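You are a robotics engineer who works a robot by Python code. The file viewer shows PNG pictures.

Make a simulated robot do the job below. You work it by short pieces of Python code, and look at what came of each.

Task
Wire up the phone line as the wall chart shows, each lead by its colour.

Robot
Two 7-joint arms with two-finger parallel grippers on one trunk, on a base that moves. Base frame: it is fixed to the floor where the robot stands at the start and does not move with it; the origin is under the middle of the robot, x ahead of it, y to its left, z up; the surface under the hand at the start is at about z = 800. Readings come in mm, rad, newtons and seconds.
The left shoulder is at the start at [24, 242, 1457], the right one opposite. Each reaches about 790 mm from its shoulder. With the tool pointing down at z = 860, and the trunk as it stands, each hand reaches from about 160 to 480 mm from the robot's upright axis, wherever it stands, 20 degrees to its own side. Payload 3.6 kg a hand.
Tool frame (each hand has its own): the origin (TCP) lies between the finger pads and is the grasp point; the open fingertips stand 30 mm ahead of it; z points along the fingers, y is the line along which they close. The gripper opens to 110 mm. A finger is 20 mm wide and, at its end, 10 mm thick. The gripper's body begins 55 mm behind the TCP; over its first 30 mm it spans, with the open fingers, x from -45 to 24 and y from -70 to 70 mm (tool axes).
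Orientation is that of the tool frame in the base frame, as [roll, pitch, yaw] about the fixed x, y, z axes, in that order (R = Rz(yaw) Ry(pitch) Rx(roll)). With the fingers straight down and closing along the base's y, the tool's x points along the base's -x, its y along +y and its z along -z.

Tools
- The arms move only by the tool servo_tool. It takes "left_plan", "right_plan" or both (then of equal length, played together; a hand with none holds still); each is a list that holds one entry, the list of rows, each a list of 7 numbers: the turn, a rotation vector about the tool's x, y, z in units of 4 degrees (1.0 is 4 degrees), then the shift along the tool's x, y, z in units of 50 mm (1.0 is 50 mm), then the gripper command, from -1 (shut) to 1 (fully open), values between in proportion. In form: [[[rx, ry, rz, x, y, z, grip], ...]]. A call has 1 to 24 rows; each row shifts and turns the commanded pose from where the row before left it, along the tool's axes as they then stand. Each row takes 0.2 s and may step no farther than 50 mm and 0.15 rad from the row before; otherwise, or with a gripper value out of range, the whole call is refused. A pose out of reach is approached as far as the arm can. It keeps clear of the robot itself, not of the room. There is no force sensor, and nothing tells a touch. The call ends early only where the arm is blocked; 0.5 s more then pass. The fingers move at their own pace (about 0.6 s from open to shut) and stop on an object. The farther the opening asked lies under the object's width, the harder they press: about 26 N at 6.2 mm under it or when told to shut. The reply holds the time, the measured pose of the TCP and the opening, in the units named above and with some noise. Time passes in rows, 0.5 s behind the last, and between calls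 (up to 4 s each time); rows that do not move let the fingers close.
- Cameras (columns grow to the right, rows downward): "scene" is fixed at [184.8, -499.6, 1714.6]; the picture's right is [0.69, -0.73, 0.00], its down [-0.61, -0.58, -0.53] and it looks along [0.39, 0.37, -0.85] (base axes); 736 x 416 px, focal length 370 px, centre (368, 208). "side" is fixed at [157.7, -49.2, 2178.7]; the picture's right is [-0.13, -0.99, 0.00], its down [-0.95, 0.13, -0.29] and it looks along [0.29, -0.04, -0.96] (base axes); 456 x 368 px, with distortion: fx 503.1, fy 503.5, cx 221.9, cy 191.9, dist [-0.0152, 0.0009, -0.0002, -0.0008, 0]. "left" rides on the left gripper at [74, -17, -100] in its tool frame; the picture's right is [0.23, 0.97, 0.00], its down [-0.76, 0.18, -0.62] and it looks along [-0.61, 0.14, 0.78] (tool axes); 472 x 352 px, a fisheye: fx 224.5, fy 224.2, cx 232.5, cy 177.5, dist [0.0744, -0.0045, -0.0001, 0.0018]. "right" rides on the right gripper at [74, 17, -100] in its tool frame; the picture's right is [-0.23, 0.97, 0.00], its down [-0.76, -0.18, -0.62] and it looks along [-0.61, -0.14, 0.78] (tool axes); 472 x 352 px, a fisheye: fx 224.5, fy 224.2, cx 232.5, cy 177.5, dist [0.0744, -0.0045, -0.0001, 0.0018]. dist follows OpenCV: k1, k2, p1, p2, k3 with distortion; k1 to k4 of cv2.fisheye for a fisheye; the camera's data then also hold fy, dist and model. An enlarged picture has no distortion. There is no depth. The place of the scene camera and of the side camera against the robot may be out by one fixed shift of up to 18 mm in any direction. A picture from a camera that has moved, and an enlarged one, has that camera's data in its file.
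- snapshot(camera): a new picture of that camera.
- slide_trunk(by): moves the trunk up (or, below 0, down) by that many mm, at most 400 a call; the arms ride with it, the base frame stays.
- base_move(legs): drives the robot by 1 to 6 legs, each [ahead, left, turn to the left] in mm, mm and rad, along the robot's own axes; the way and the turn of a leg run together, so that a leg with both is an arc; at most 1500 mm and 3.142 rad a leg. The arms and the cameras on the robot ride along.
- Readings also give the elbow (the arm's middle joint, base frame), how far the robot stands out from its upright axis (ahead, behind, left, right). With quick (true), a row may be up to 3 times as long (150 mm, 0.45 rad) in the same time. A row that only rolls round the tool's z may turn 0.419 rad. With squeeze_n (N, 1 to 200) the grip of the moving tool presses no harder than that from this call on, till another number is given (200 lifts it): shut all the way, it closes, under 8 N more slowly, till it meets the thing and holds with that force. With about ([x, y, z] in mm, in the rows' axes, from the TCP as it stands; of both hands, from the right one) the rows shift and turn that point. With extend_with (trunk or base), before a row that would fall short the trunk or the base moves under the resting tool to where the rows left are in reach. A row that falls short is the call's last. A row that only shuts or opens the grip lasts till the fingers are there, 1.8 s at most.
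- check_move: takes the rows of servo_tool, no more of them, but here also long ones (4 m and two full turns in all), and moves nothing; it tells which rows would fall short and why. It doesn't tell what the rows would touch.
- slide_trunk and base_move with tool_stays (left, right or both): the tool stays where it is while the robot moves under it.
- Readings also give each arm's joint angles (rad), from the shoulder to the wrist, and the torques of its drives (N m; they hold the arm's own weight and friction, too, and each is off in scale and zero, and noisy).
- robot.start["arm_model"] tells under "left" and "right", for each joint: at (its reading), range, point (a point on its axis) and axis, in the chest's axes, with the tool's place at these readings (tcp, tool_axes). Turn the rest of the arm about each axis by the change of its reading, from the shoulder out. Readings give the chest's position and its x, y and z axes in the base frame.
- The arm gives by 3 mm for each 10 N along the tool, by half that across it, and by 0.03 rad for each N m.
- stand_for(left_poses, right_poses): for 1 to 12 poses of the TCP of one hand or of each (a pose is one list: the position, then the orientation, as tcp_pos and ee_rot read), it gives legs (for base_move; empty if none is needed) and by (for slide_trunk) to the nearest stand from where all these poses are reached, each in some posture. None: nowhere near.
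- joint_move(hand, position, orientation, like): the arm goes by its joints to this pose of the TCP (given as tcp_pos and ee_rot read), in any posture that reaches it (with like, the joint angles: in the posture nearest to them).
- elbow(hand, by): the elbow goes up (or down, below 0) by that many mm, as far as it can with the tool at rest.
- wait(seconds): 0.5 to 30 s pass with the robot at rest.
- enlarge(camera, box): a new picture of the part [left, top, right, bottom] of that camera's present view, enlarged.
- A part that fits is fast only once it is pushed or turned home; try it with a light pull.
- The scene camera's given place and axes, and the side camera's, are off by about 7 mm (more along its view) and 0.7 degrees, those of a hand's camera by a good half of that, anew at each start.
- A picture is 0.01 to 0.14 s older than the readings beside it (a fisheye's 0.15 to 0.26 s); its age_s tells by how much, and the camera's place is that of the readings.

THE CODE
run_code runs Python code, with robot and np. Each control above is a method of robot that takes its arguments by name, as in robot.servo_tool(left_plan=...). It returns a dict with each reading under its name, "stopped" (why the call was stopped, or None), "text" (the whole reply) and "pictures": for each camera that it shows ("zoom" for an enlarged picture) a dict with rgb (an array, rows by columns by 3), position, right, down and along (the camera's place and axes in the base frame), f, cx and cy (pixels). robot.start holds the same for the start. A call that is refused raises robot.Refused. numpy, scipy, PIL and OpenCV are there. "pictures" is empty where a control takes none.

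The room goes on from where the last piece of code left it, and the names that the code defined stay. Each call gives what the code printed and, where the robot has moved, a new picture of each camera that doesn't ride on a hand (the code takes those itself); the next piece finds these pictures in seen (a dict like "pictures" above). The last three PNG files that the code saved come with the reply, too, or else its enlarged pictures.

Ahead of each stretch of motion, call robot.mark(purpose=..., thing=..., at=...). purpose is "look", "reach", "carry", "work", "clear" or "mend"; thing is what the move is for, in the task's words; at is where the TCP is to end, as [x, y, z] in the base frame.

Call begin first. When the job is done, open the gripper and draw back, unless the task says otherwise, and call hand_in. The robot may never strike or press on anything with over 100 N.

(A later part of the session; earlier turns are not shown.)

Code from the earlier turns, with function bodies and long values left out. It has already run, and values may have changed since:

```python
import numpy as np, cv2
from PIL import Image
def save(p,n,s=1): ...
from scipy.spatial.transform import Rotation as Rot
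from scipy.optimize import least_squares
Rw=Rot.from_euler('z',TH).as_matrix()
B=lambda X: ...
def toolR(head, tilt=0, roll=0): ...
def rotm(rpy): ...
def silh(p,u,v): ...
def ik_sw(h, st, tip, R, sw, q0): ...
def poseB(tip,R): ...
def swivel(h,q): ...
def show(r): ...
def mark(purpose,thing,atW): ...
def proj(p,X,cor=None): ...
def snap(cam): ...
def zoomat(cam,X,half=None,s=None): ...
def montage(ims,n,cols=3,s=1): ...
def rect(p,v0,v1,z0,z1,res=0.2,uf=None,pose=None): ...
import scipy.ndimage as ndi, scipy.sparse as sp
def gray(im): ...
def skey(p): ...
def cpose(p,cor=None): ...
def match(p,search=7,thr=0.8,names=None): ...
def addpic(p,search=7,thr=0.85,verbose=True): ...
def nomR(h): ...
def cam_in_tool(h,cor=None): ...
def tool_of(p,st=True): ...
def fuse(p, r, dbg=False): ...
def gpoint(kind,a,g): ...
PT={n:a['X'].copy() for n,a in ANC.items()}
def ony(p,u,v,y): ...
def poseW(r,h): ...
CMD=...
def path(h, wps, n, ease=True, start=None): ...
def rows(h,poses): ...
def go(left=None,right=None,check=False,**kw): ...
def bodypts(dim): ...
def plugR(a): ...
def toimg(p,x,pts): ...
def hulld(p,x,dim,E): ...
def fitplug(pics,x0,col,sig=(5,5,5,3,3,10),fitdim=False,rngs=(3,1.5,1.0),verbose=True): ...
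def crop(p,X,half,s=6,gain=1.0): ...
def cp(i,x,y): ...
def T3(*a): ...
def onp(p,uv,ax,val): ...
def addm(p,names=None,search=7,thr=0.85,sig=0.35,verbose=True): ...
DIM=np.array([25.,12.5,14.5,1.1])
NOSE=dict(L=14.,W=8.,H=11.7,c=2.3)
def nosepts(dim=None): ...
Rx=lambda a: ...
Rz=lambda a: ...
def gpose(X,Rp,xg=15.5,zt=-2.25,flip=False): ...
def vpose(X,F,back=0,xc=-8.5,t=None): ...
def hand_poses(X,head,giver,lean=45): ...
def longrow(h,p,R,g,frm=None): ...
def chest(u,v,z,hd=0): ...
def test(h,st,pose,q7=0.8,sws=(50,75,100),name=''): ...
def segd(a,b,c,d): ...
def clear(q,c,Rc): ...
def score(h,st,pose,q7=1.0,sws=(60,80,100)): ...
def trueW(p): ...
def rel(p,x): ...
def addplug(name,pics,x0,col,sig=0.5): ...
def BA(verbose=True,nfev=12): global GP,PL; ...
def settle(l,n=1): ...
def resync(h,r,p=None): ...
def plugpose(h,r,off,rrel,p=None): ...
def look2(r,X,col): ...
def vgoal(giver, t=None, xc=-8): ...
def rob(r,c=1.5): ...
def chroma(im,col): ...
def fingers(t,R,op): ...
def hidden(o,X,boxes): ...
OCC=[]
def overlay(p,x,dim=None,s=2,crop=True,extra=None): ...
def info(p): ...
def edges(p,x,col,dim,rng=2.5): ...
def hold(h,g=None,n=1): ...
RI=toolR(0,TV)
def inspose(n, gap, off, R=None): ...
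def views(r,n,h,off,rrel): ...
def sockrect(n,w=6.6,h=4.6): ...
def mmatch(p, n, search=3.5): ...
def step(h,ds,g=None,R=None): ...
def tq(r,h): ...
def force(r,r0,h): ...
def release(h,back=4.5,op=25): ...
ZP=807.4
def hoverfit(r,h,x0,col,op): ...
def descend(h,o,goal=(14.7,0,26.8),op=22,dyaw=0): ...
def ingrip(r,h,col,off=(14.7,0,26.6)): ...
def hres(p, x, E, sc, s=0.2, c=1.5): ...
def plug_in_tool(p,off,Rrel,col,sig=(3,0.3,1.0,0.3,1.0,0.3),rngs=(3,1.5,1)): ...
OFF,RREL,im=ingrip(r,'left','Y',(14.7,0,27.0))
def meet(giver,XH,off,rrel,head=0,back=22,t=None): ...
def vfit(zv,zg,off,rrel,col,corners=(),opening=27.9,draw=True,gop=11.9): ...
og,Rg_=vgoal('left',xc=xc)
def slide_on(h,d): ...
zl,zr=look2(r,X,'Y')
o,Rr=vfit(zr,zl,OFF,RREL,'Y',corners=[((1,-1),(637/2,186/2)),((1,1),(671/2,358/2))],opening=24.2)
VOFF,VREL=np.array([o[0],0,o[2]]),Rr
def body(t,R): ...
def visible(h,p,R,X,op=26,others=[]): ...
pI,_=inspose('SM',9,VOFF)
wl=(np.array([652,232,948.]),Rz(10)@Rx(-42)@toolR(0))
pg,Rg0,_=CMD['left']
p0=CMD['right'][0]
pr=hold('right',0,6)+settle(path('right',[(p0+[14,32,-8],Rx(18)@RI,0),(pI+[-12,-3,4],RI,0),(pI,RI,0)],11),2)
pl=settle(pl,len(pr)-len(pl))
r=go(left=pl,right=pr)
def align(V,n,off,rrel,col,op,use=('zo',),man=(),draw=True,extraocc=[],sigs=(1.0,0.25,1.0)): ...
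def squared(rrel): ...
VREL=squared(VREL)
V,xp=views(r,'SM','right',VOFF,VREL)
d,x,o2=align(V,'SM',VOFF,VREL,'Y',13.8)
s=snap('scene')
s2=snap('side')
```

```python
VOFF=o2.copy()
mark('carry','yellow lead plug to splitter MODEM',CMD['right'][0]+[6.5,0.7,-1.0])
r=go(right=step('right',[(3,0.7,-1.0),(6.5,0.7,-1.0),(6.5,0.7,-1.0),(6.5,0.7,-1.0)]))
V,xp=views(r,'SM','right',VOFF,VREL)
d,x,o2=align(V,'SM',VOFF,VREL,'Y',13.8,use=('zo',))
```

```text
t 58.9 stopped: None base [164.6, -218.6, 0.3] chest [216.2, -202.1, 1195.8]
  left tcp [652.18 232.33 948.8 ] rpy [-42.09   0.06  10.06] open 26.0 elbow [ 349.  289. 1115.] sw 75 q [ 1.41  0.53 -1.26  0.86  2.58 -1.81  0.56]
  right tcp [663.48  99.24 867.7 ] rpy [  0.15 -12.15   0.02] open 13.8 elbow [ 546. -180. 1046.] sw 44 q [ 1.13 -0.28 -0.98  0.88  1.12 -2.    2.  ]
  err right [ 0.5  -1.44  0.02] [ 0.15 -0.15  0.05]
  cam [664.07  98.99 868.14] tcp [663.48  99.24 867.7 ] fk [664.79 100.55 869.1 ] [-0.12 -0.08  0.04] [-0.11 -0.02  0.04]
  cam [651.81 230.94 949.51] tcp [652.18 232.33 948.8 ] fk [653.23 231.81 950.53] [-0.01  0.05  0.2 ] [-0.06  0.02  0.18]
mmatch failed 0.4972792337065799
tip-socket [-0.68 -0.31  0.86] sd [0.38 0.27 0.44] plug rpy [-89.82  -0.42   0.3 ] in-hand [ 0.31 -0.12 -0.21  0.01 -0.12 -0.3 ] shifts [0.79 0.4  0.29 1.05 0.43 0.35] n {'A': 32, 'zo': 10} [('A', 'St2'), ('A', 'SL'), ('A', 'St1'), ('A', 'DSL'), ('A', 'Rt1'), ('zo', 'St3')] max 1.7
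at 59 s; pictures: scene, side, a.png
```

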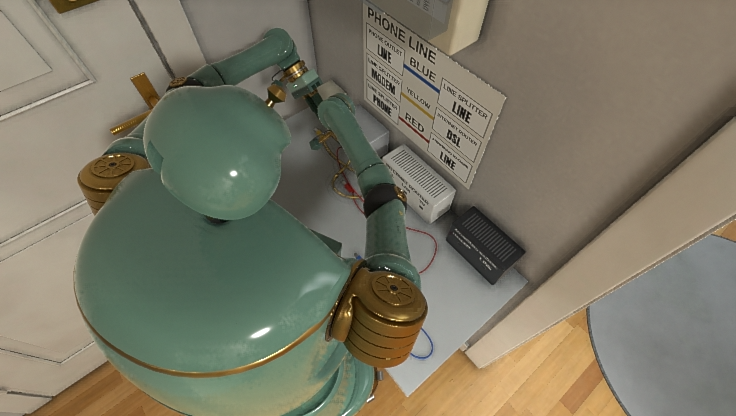

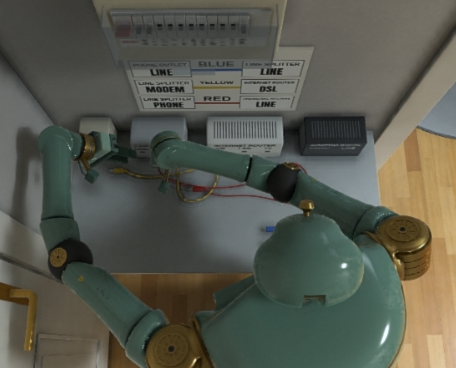

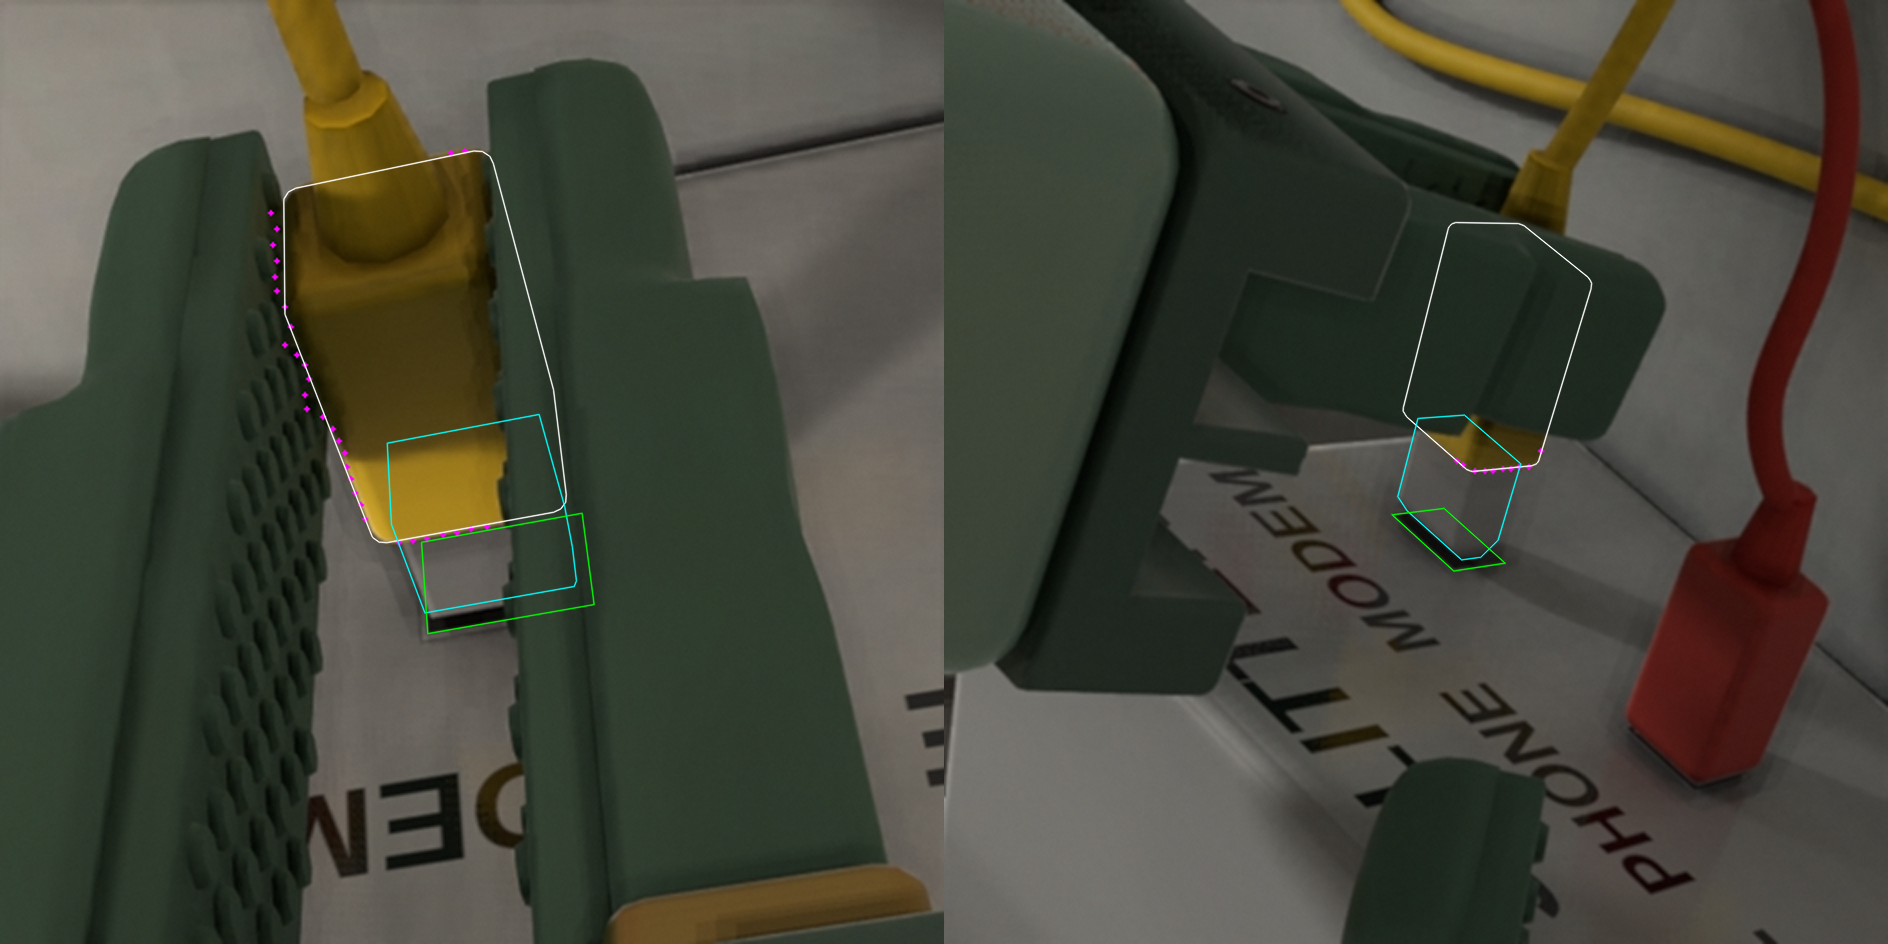

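```python
r0=r
mark('work','yellow lead plug into splitter MODEM',CMD['right'][0]+[14,0.3,-0.4])
r=go(right=step('right',[(1,0.4,-0.5),(4,0.4,-0.5),(7.5,0.4,-0.5),(7.5,0.4,-0.5)]))
V,xp=views(r,'SM','right',VOFF,VREL)
d,x,o2=align(V,'SM',VOFF,VREL,'Y',13.8,use=('zo',)); print(force(r,r0,'right'))
```

```text
t 59.9 stopped: None base [164.5, -218.6, 0.3] chest [216.1, -202.1, 1195.7]
  left tcp [651.98 232.31 948.9 ] rpy [-42.09   0.06  10.06] open 26.0 elbow [ 348.  290. 1115.] sw 75 q [ 1.41  0.53 -1.26  0.86  2.58 -1.81  0.56]
  right tcp [668.74  99.15 867.9 ] rpy [ -0.03 -11.69   0.02] open 13.8 elbow [ 545. -178. 1049.] sw 44 q [ 1.14 -0.28 -0.98  0.84  1.12 -1.98  1.97]
  err right [-1.74 -1.94  0.72] [-0.03  0.31  0.01]
  cam [668.73  99.8  868.81] tcp [668.74  99.15 867.9 ] fk [669.58 101.45 869.82] [-0.06  0.07 -0.02] [ 0.12  0.09 -0.03]
  cam [651.73 230.93 949.62] tcp [651.98 232.31 948.9 ] fk [652.72 232.85 950.38] [-0.01  0.06  0.2 ] [-0.04  0.03  0.3 ]
mmatch failed 0.5060713411484886
tip-socket [ 2.97 -0.29  0.7 ] sd [0.62 0.28 0.6 ] plug rpy [-90.02   0.08   0.29] in-hand [ 0.7  -0.16 -0.55 -0.    0.08 -0.26] shifts [ 0.35 -0.27 -0.49  0.49  0.36 -0.  ] n {'A': 32, 'zo': 3} [('A', 'St2'), ('A', 'SL'), ('A', 'St1'), ('A', 'DSL'), ('A', 'Rt1')] max 1.7
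[5.69 2.73 2.17]
at 60 s; pictures: scene, side, a.png
```

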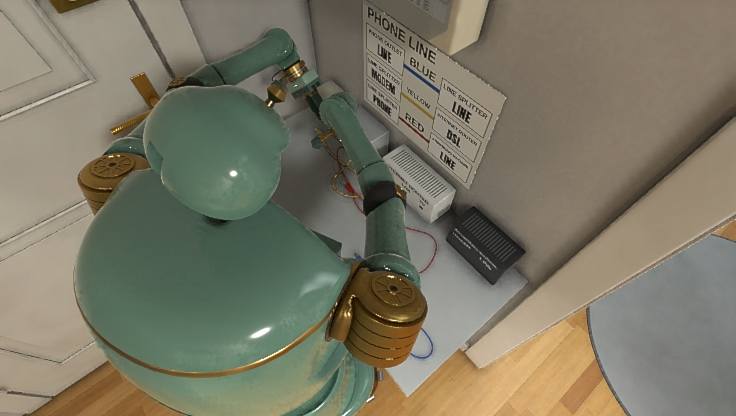

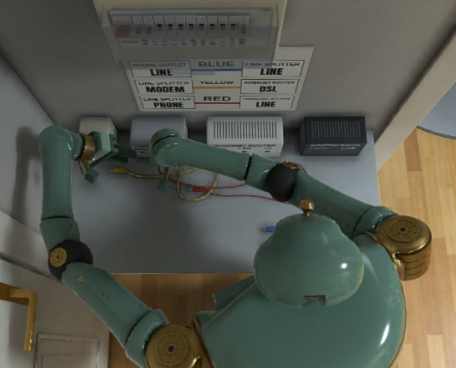

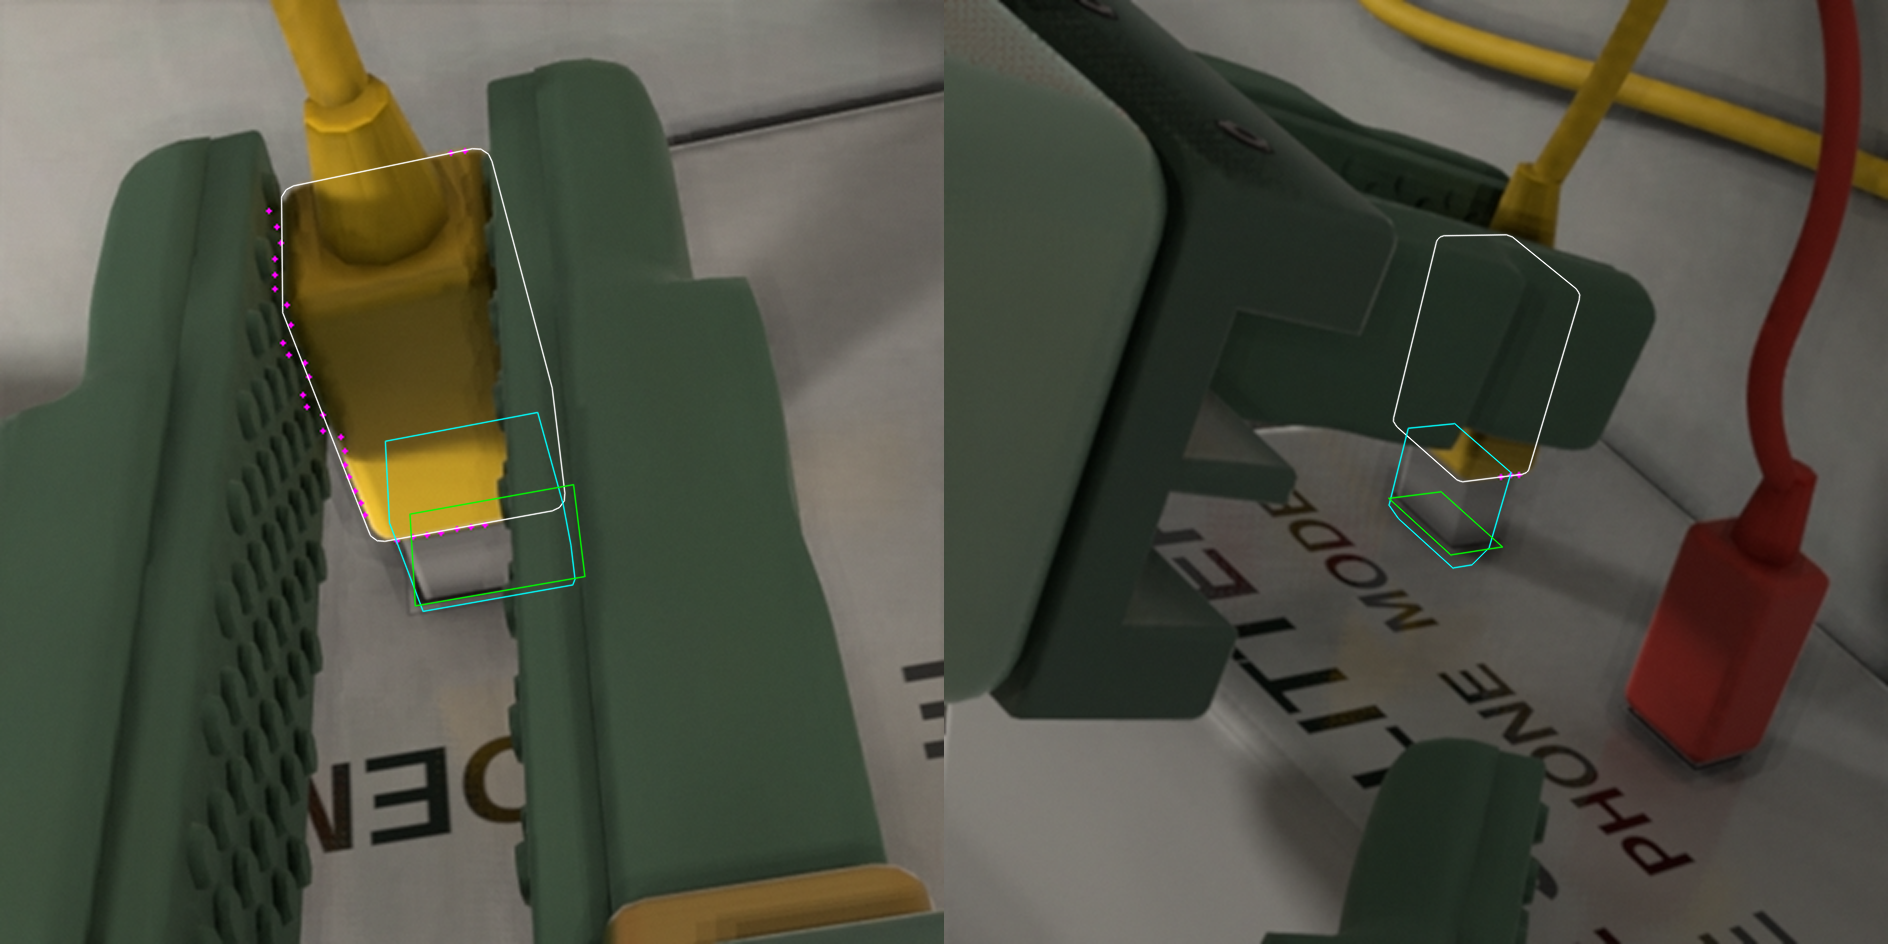

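```python
r=go(right=step('right',[(4,0,0),(8,0,0),(12,0,0),(16,0,0),(16,0,0),(16,0,0)]))
V,xp=views(r,'SM','right',VOFF,VREL)
d,x,o2=align(V,'SM',VOFF,VREL,'Y',13.8,use=('zo',)); print(force(r,r0,'right'))
```

```text
t 61.2 stopped: None base [164.4, -218.6, 0.3] chest [211.6, -204.1, 1194.5]
  left tcp [650.2  230.55 949.7 ] rpy [-42.09  -0.06  10.06] open 26.0 elbow [ 348.  290. 1115.] sw 75 q [ 1.41  0.53 -1.26  0.86  2.58 -1.81  0.56]
  right tcp [678.86 100.42 869.  ] rpy [  0.03 -11.    -0.15] open 13.7 elbow [ 545. -174. 1059.] sw 45 q [ 1.18 -0.3  -0.97  0.76  1.12 -1.93  1.91]
  err right [-7.62 -0.66  1.82] [ 0.03  1.   -0.15]
  cam [677.75 100.63 869.28] tcp [678.86 100.42 869.  ] fk [677.52  99.14 867.64] [ 0.   -0.02 -0.09] [-0.17 -0.01  0.04]
  cam [650.45 231.39 950.96] tcp [650.2  230.55 949.7 ] fk [649.35 229.4  950.36] [0.06 0.08 0.09] [0.04 0.01 0.04]
mmatch failed -1.0
tip-socket [12.88  0.13  0.55] sd [0.6  0.26 0.6 ] plug rpy [-90.02   0.77   0.1 ] in-hand [ 0.73 -0.23 -0.51  0.01 -0.   -0.17] shifts [ 1.57 -0.51 -0.61 -0.09 -0.43  0.31] n {'A': 22, 'zo': 4} [('A', 'St2'), ('A', 'SL'), ('A', 'St1'), ('A', 'St2'), ('A', 'DSL'), ('A', 'Rt1')] max 1.7
[20.11  7.88  1.87]
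at 61 s; pictures: scene, side, a.png
```

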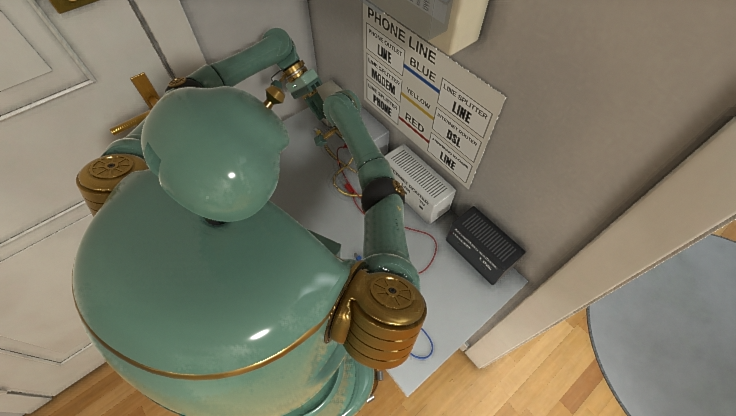

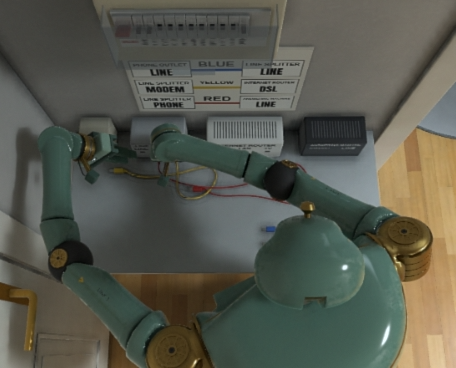

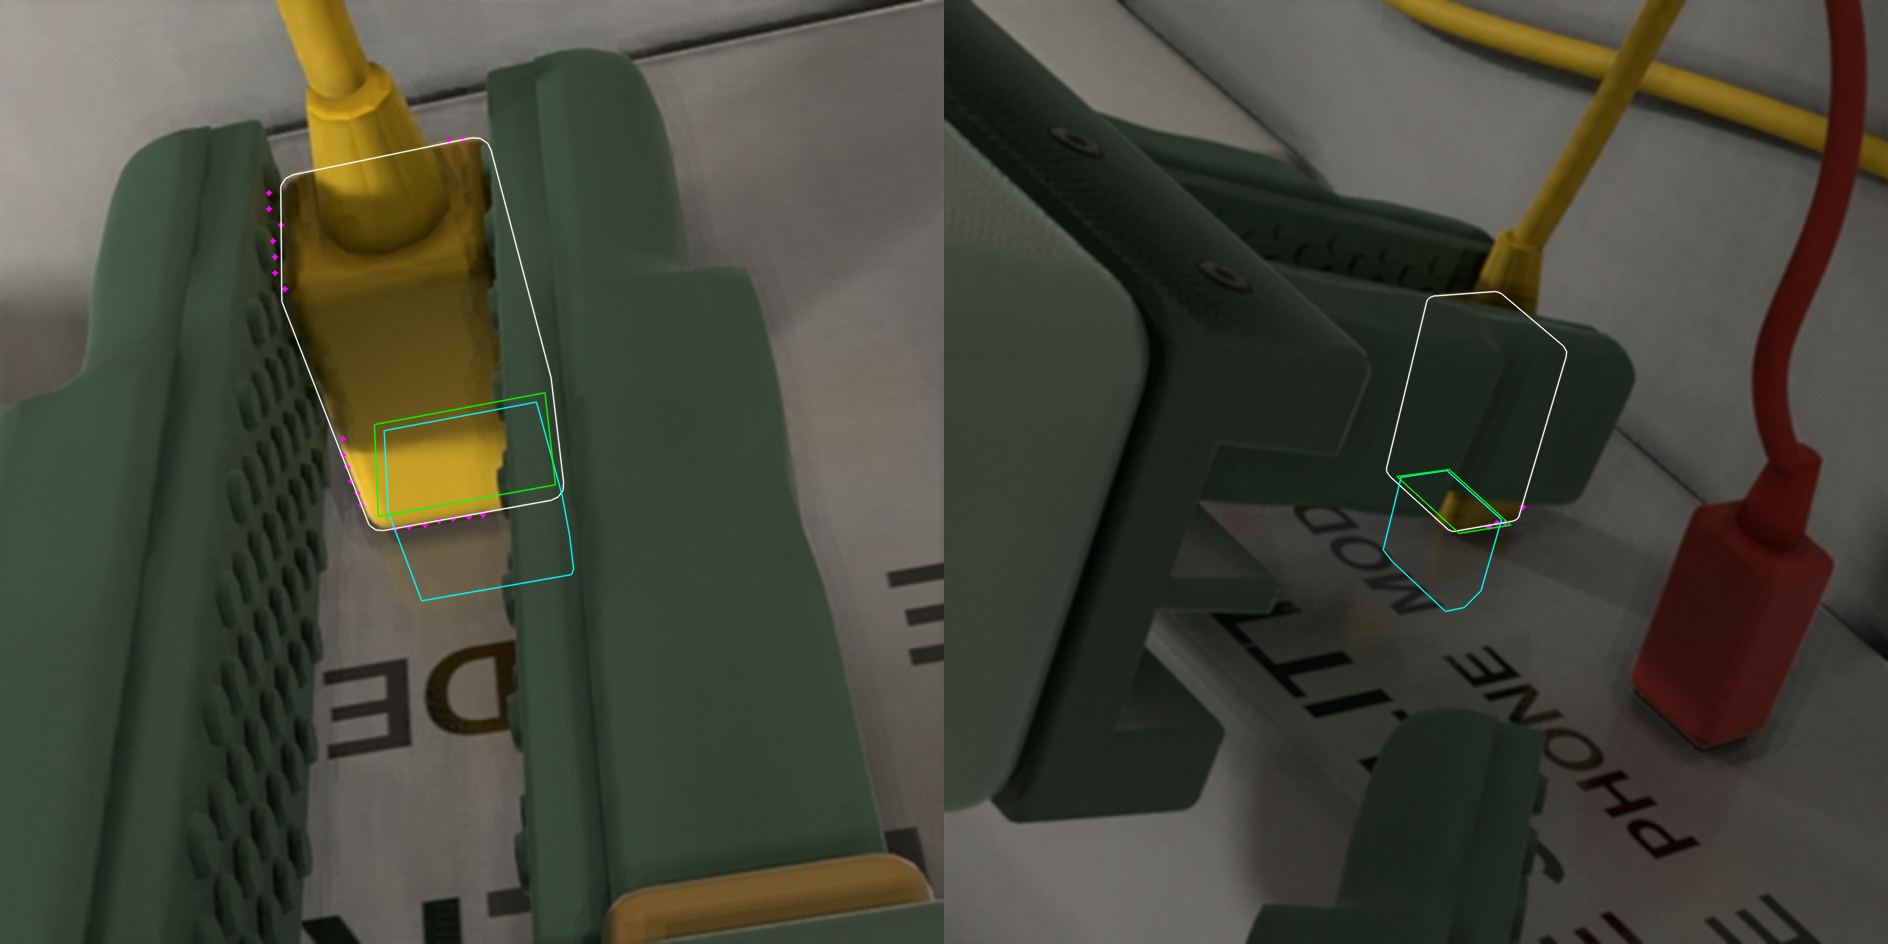

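```python
rs=r; Vs=V
r=go(right=step('right',[(-5,0,0),(-10,0,0),(-12.4,0,0),(-12.4,0,0),(-12.4,0,0)]))
V,xp=views(r,'SM','right',VOFF,VREL)
d,x,o2=align(V,'SM',VOFF,VREL,'Y',13.8,use=('zo',)); print(force(r,r0,'right'))
```

```text
t 62.3 stopped: None base [164.8, -218.6, 0.3] chest [216.5, -203.1, 1194.6]
  left tcp [653.69 232.34 948.6 ] rpy [-42.09   0.06  10.06] open 26.0 elbow [ 352.  290. 1118.] sw 75 q [ 1.41  0.53 -1.26  0.86  2.58 -1.81  0.56]
  right tcp [677.32  99.91 867.2 ] rpy [  0.09 -12.55  -0.04] open 13.7 elbow [ 546. -176. 1051.] sw 44 q [ 1.15 -0.28 -0.98  0.82  1.1  -1.96  1.95]
  err right [ 3.24 -1.17  0.02] [ 0.09 -0.55 -0.02]
  cam [676.99 100.49 867.89] tcp [677.32  99.91 867.2 ] fk [677.56  99.69 867.28] [ 0.01  0.06 -0.15] [ 0.03  0.02 -0.18]
  cam [653.54 232.18 949.27] tcp [653.69 232.34 948.6 ] fk [653.49 230.72 948.81] [ 0.01 -0.08  0.02] [-0.04 -0.05 -0.01]
mmatch failed -0.2659410177213813
tip-socket [12.51 -0.04  0.64] sd [0.61 0.26 0.59] plug rpy [-89.96  -0.82   0.28] in-hand [ 0.67 -0.23 -0.41  0.02  0.03 -0.15] shifts [ 1.24 -0.68 -0.08 -0.14 -0.76  0.6 ] n {'A': 32, 'zo': 11} [('A', 'St2'), ('A', 'SL'), ('A', 'St1'), ('A', 'St2'), ('A', 'DSL'), ('A', 'Rt1')] max 1.5
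[-7.71 -0.89  0.84]
at 62 s; pictures: scene, side, a.png
```

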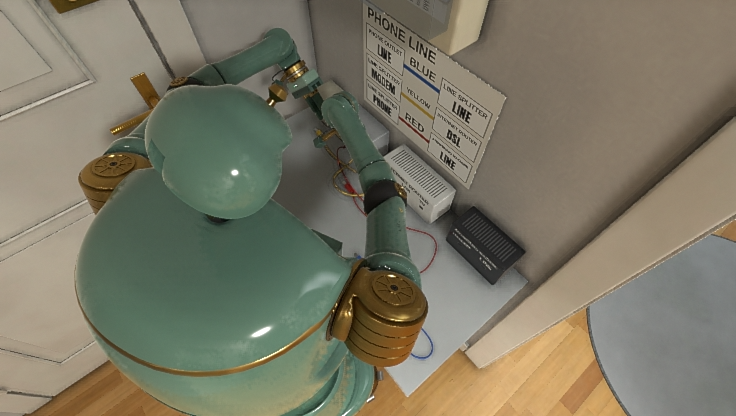

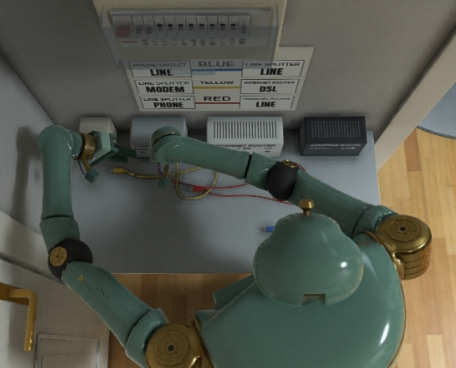

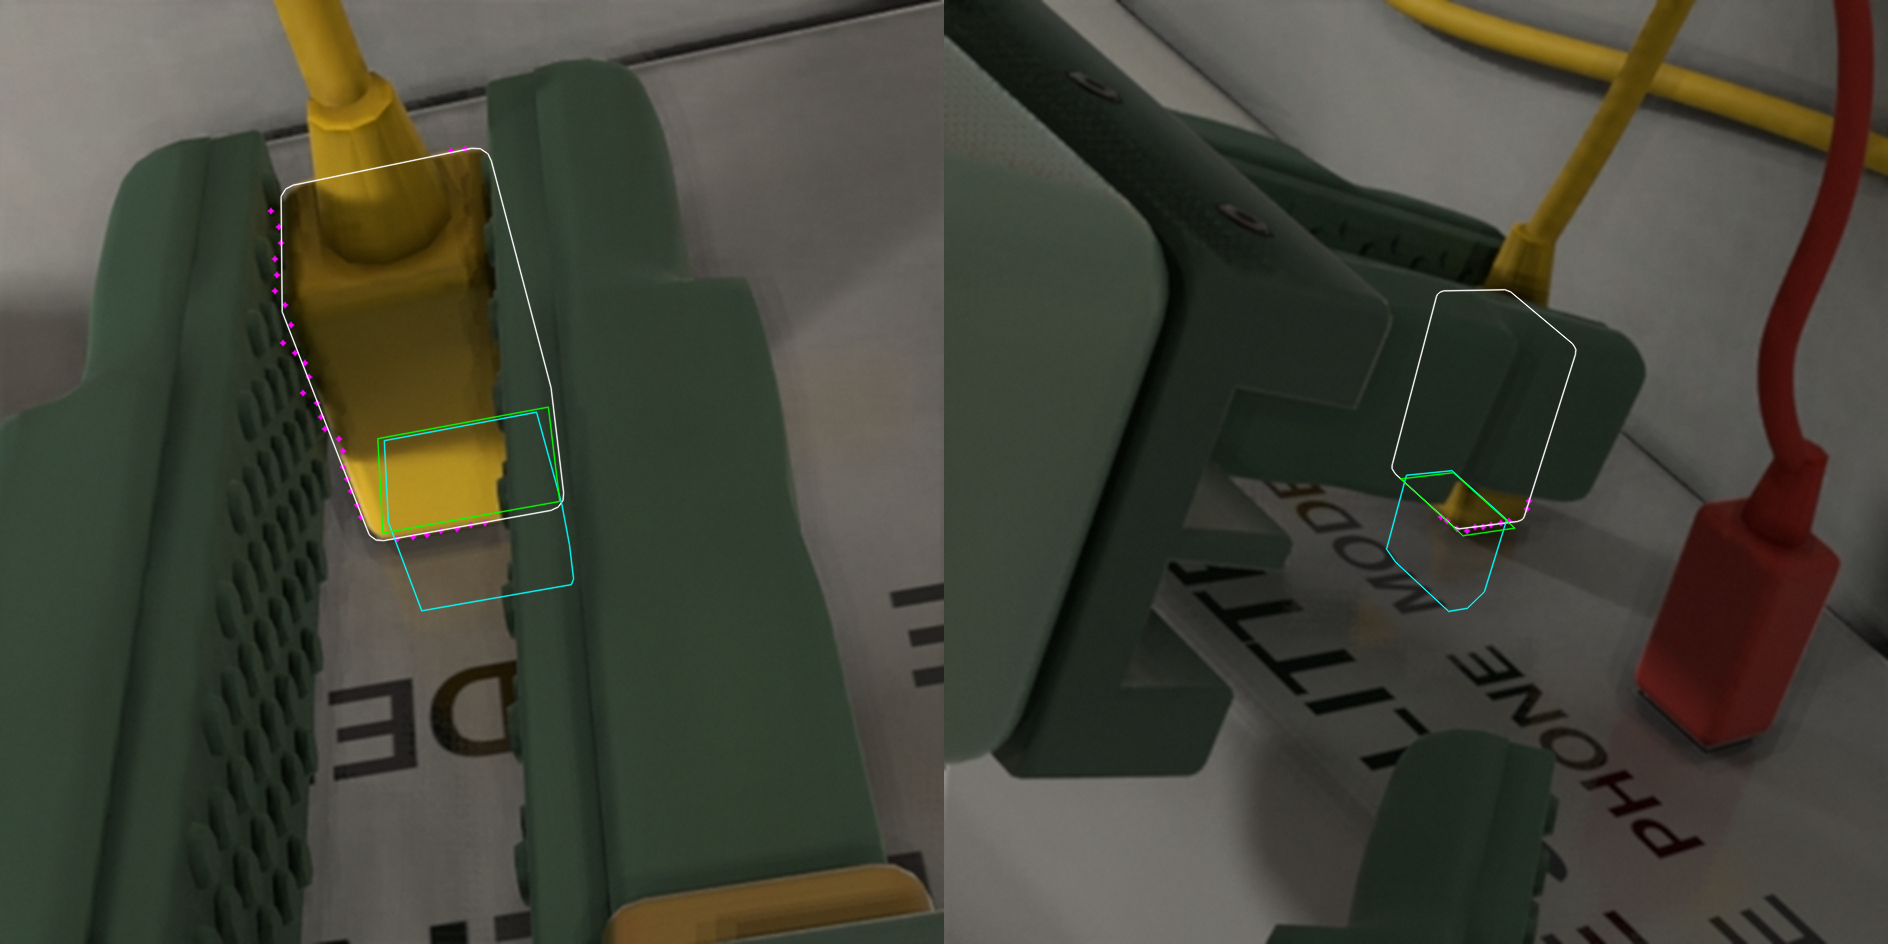

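```python
L=snap('left'); Rr_=snap('right'); fuse(L,r,True); fuse(Rr_,r,True)
zs1=zoomat('side',B([655,255,805]),half=45); zs2=zoomat('side',B([610,50,805]),half=60)
montage([L,Rr_],'a.png',2,2); montage([zs1,zs2],'b.png',2,2)
OCC[:]=[]
z=zoomat('side',B([660,268,807]))
xYf=fitplug([z],np.r_[660.5,268.2,ZP,0,0,91],'Y',sig=(6,6,0.08,.05,.05,8),rngs=(4,2,1))
z2=zoomat('side',B([603,41,807])); z3=zoomat('scene',B([603,41,807]))
xRn=fitplug([z2,z3],np.r_[603,41.5,ZP,0,0,90],'R',sig=(6,6,0.08,.05,.05,8),rngs=(4,2,1))
montage([overlay(z,xYf,crop=False),overlay(z2,xRn,crop=False),overlay(z3,xRn,crop=False)],'c.png',2)
```

```text
cam [653.54 232.18 949.27] tcp [653.69 232.34 948.6 ] fk [653.49 230.72 948.81] [ 0.01 -0.08  0.02] [-0.04 -0.05 -0.01]
  cam [676.99 100.49 867.89] tcp [677.32  99.91 867.2 ] fk [677.56  99.69 867.28] [ 0.01  0.06 -0.15] [ 0.03  0.02 -0.18]
plug [660.59 268.35 807.41   0.02   0.    91.2 ] dim [25.  12.5 14.5  1.1] n [62] med 0.79
plug [604.55  42.14 807.39   0.04   0.    94.64] dim [25.  12.5 14.5  1.1] n [47, 55] med 0.89
at 62 s; pictures: a.png, b.png
```

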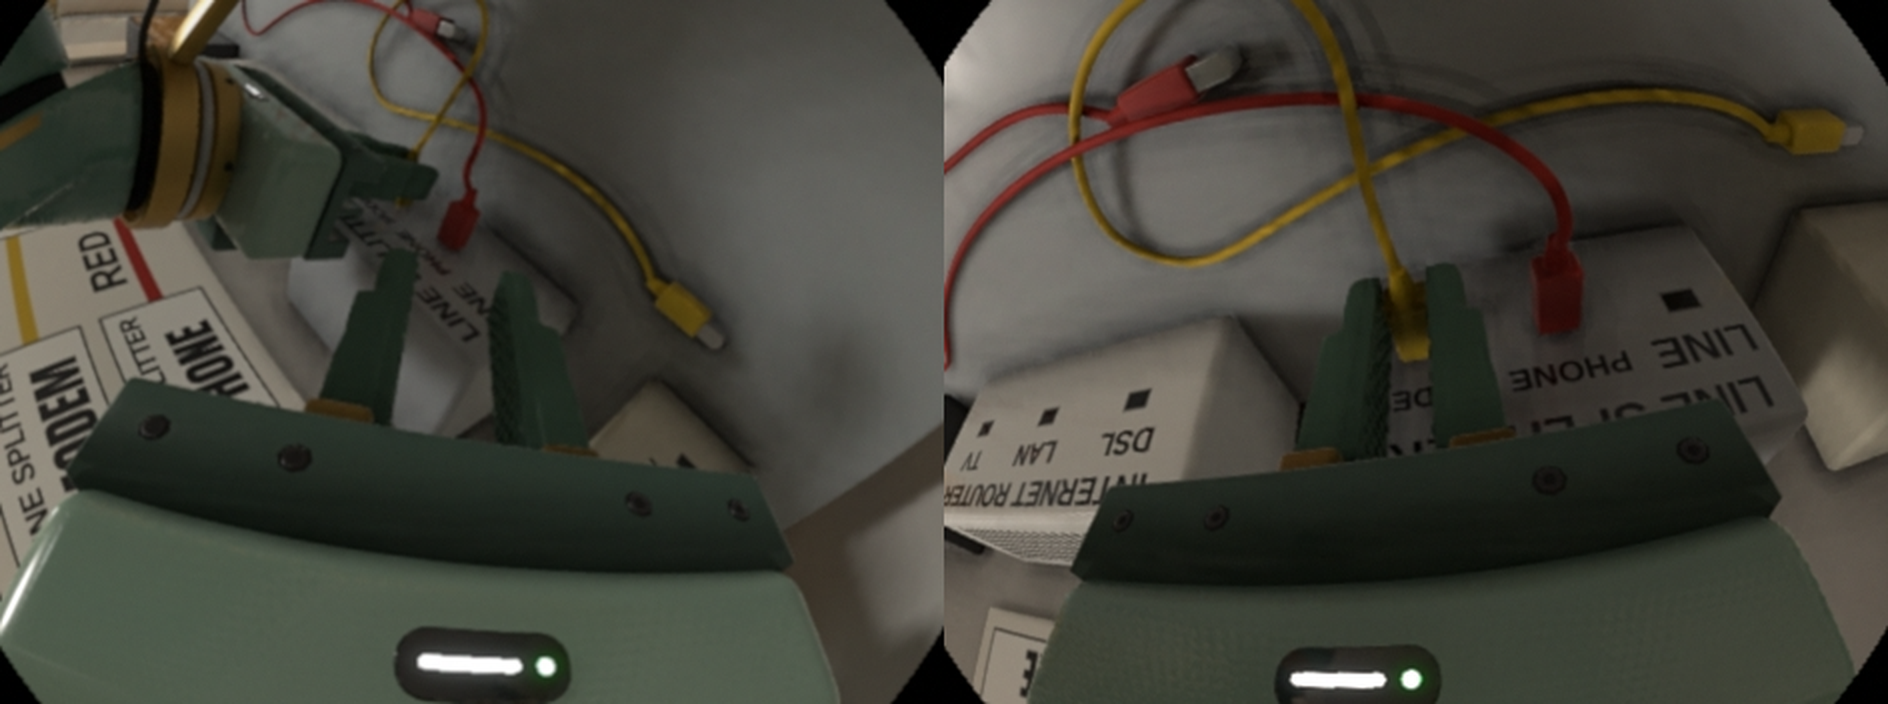

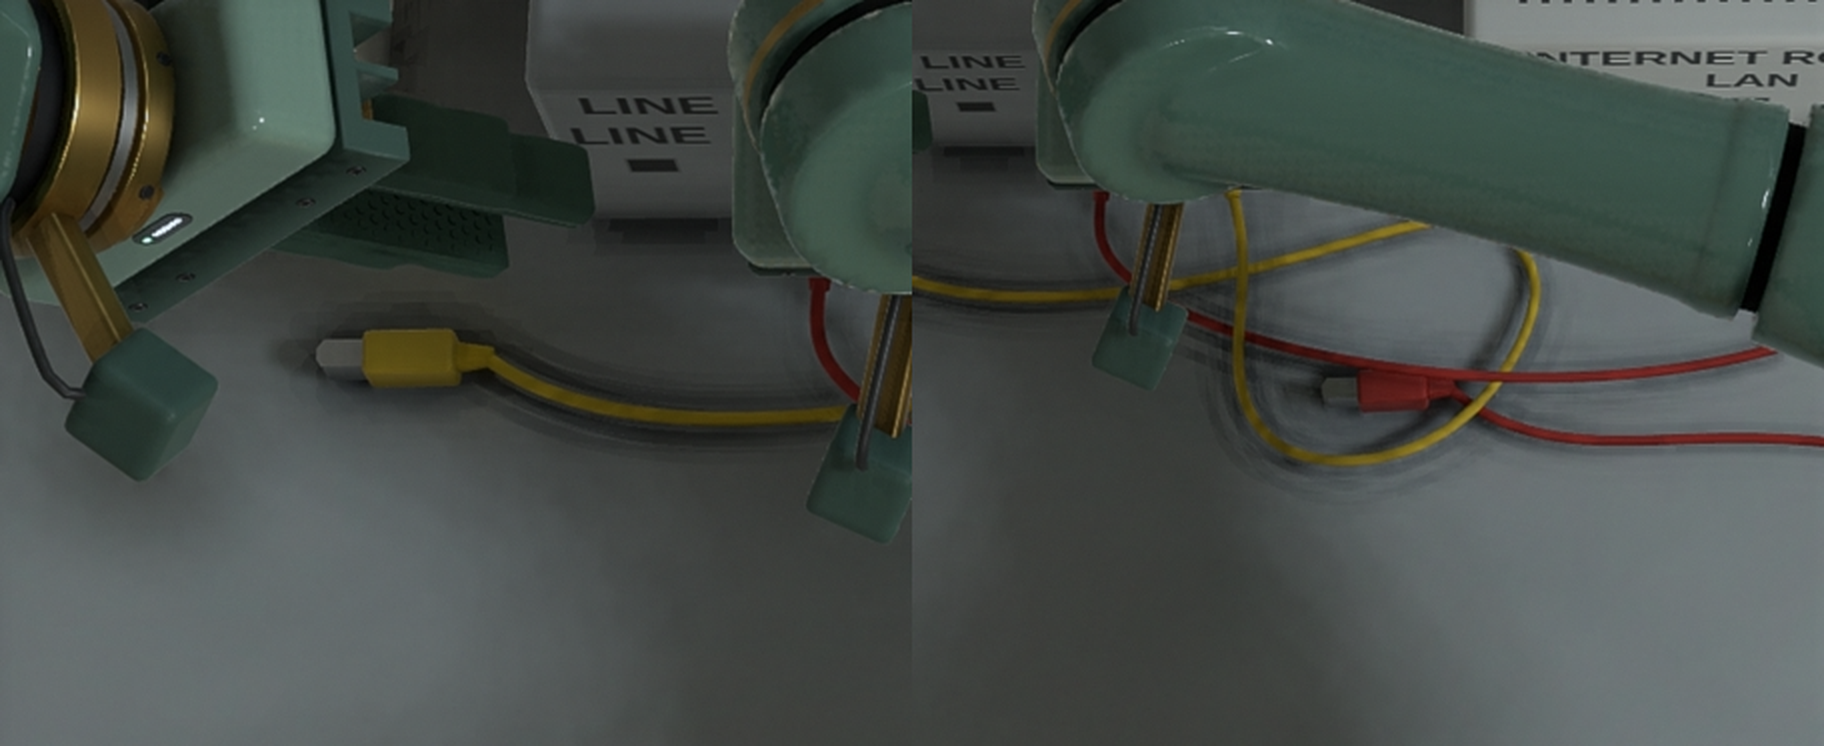

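```python
Xc=B([606,45,807])
cl=zoomat('left',Xc,half=45,s=L); cr=zoomat('right',Xc,half=75,s=Rr_); cs=zoomat('side',Xc); cc=zoomat('scene',Xc)
montage([cl,cr],'a.png',2,2); montage([cs,cc],'b.png',2,1.5)
for p in(cl,cr,cs,cc): print(p['rgb'].shape)
```

```text
(472, 472, 3)
(472, 472, 3)
(373, 456, 3)
(416, 736, 3)
at 62 s; pictures: a.png
```

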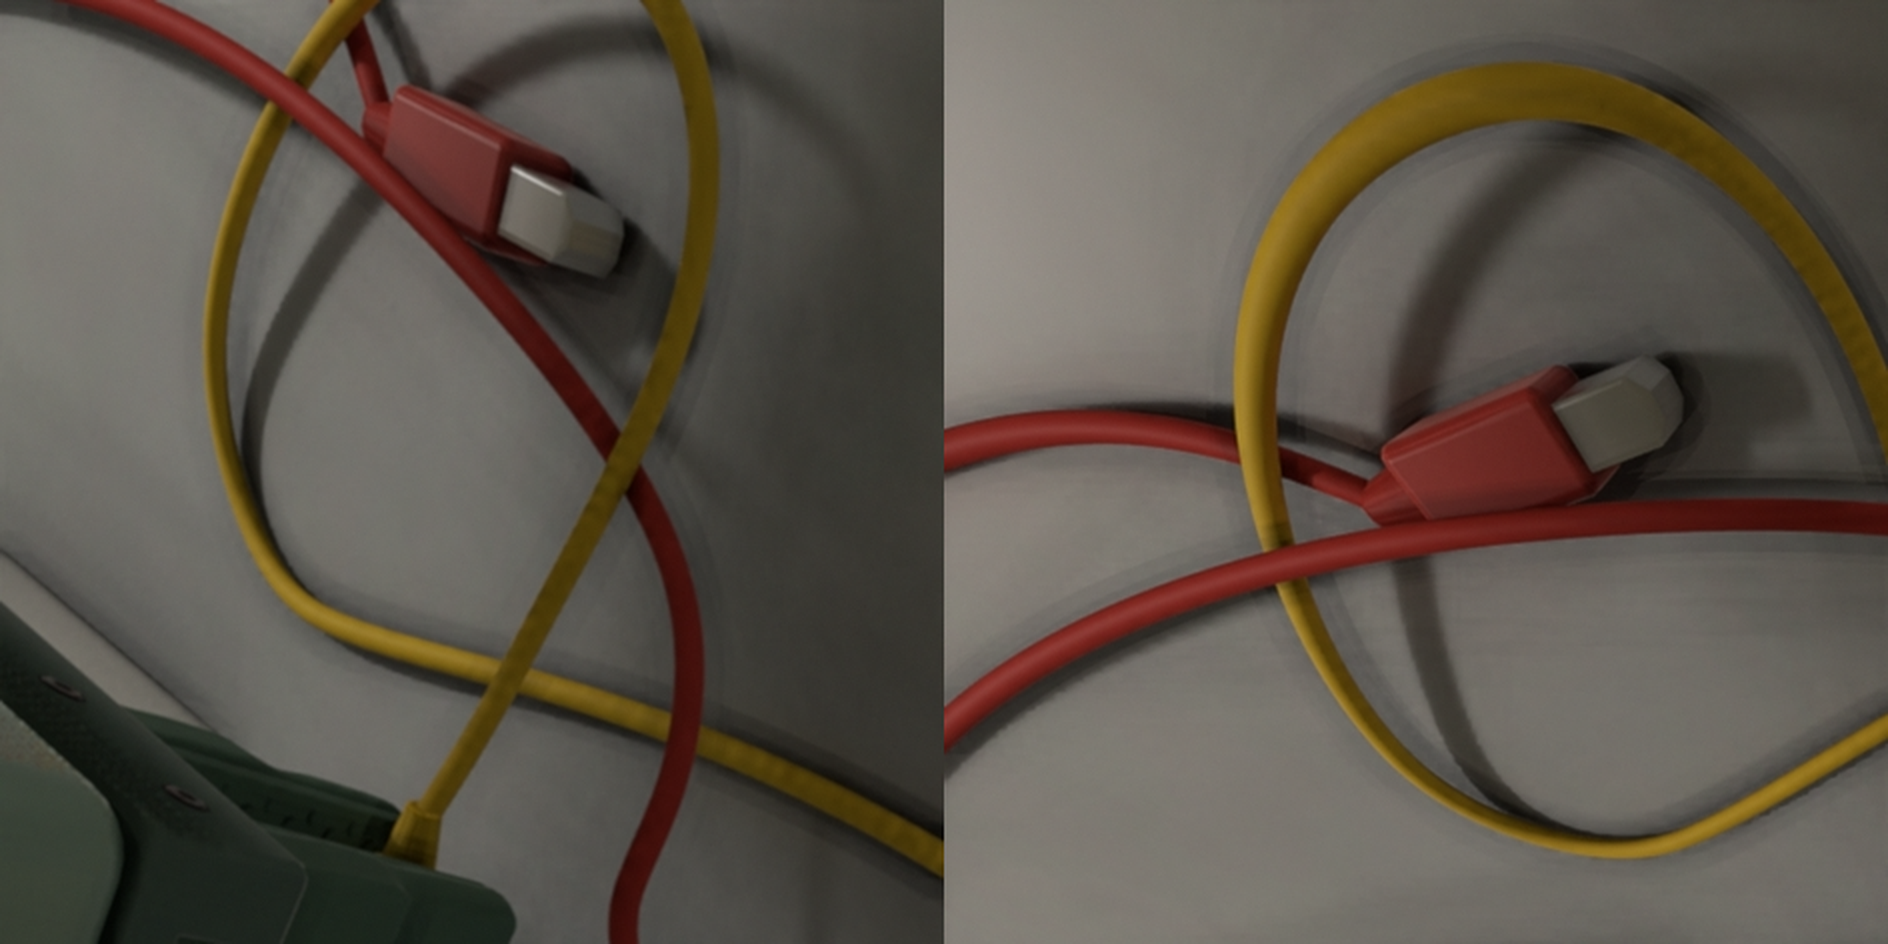

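```python
def cmask(p,col):
    a=p['rgb'].astype(float)+1; r_,g_,b_=a[...,0],a[...,1],a[...,2]
    if col=='Y': return (b_/r_<0.55)&(g_/r_>0.62)&(g_/r_<1.02)&(r_>35)
    if col=='R': return (g_/r_<0.55)&(r_>35)
    if col=='B': return (r_/b_<0.62)&(b_>45)
def projN(p,XW):
    o,R=cpose(p); Xb=XW@Rw.T if np.allclose(B(XW[0]),Rw@XW[0]) else np.array([B(x) for x in XW])
    d=(Xb-o)@R; return np.c_[p['f']*d[:,0]/d[:,2]+p['cx'],p['f']*d[:,1]/d[:,2]+p['cy']]
def carve(pics,col,ur,vr,zr,st=1.0,dil=1,need=None):
    G=np.stack(np.meshgrid(np.arange(*ur,st),np.arange(*vr,st),np.arange(*zr,st),indexing='ij'),-1).reshape(-1,3)
    hit=np.zeros(len(G),int)
    for p in pics:
        m=ndi.binary_dilation(cmask(p,col),iterations=dil); uv=np.round(projN(p,G)).astype(int); H,Wd=m.shape
        ok=(uv[:,0]>=0)&(uv[:,0]<Wd)&(uv[:,1]>=0)&(uv[:,1]<H); hit[ok]+=m[uv[ok,1],uv[ok,0]]
    return G[hit>=(need or len(pics))]
print(projN(cl,np.array([[606.,45,807]])),proj(cl,B([606,45,807])))
cl2=zoomat('left',B([610,50,815]),half=65,s=L); cr2=zoomat('right',B([615,50,815]),half=120,s=Rr_); cs2=zoomat('side',B([610,40,815]),half=45); cc2=zoomat('scene',B([610,40,815]))
PY=carve([cl2,cr2,cs2,cc2],'Y',(540,690),(-40,170),(800,870),need=3); PR=carve([cl2,cr2,cs2,cc2],'R',(540,690),(-40,170),(800,870),need=3)
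def plan(Ps,name,ur=(540,690),vr=(-40,170),s=6):
    im=np.full(((ur[1]-ur[0])*s,(vr[1]-vr[0])*s,3),40,np.uint8)
    for u in range(ur[0],ur[1],10): cv2.line(im,(0,(ur[1]-u)*s),(im.shape[1],(ur[1]-u)*s),(70,70,70)); cv2.putText(im,str(u),(0,(ur[1]-u)*s),0,0.4,(255,255,255))
    for v in range(vr[0],vr[1],10): cv2.line(im,((vr[1]-v)*s,0),((vr[1]-v)*s,im.shape[0]),(70,70,70)); cv2.putText(im,str(v),((vr[1]-v)*s,12),0,0.4,(255,255,255))
    for P,c in Ps:
        for q in P[np.argsort(P[:,2])]: cv2.circle(im,(int((vr[1]-q[1])*s),int((ur[1]-q[0])*s)),s//2,tuple(int(k*(0.45+0.55*(q[2]-800)/70)) for k in c),-1)
    for P,c in Ps:
        done=[]
        for q in P:
            if all(np.linalg.norm(q-e)>13 for e in done):
                m=P[np.linalg.norm(P-q,axis=1)<7].mean(0); done.append(m); cv2.putText(im,'%.0f'%(m[2]-800),(int((vr[1]-m[1])*s),int((ur[1]-m[0])*s)),0,0.5,(255,255,255))
    Image.fromarray(im).save(name)
plan([(PY,(255,230,0)),(PR,(255,60,60))],'a.png'); print(len(PY),len(PR))
```

```text
[[242.28 103.13]] [242.28 103.13]
27676 46207
at 62 s; pictures: a.png
```

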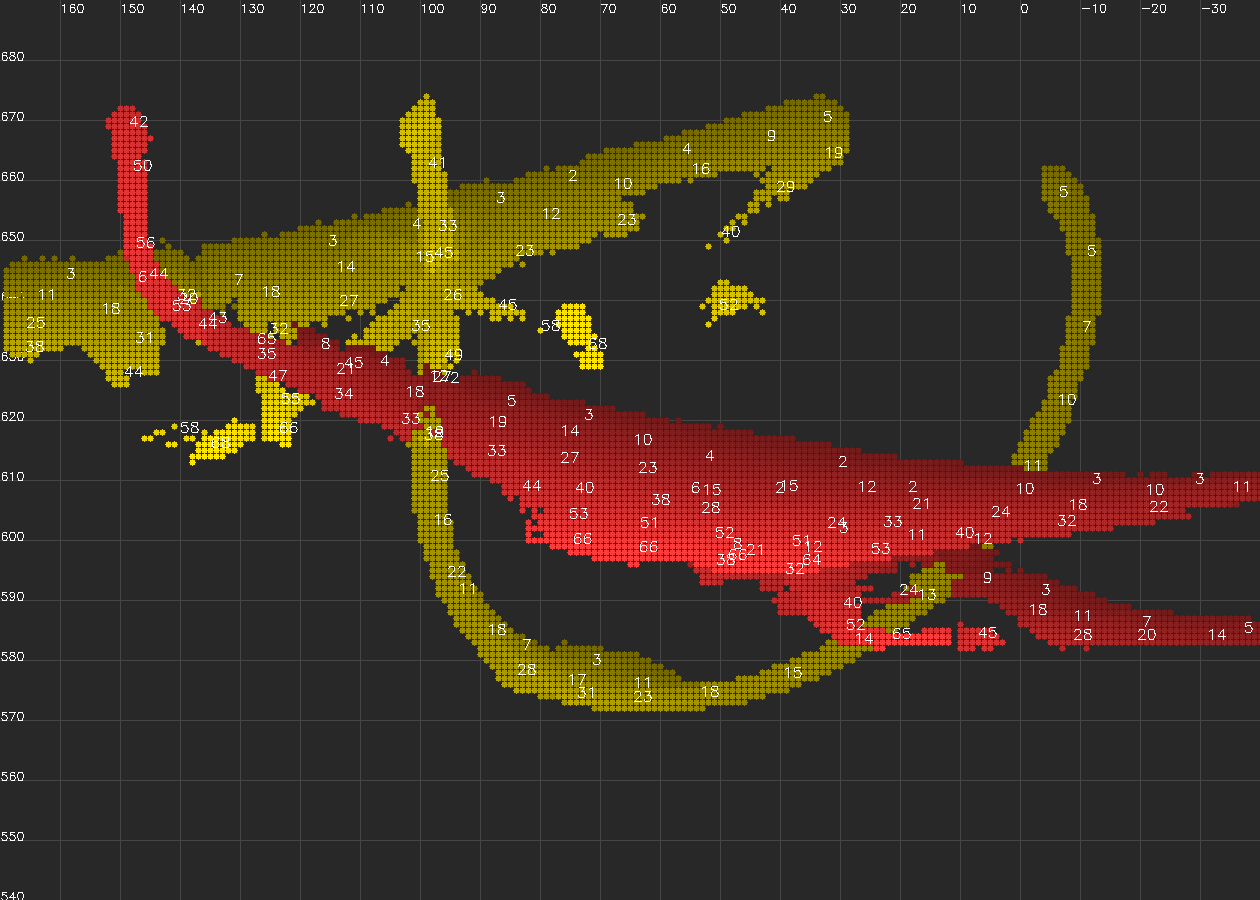

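```python
PY=carve([cl2,cr2,cs2,cc2],'Y',(540,690),(-40,170),(800,870),need=4,dil=1); PR=carve([cl2,cr2,cs2,cc2],'R',(540,690),(-40,170),(800,870),need=4,dil=1)
plan([(PY,(255,230,0)),(PR,(255,60,60))],'a.png'); print(len(PY),len(PR))
OCC[:]=[]
xRn=fitplug([cl,cr,cs],np.r_[604,42,ZP,0,0,92],'R',sig=(6,6,0.08,.05,.05,8),rngs=(3,2,1))
montage([overlay(cl,xRn,crop=False),overlay(cr,xRn,crop=False),overlay(cs,xRn,crop=False),cv2.resize(cc['rgb'][:,132:604],None,fx=2,fy=2)],'b.png',2,0.8)
```

```text
8579 23470
plug [603.39  41.58 812.58   5.86  -0.    89.86] dim [25.  12.5 14.5  1.1] n [40, 58, 61] med 2.55
at 62 s; pictures: a.png, b.png
```

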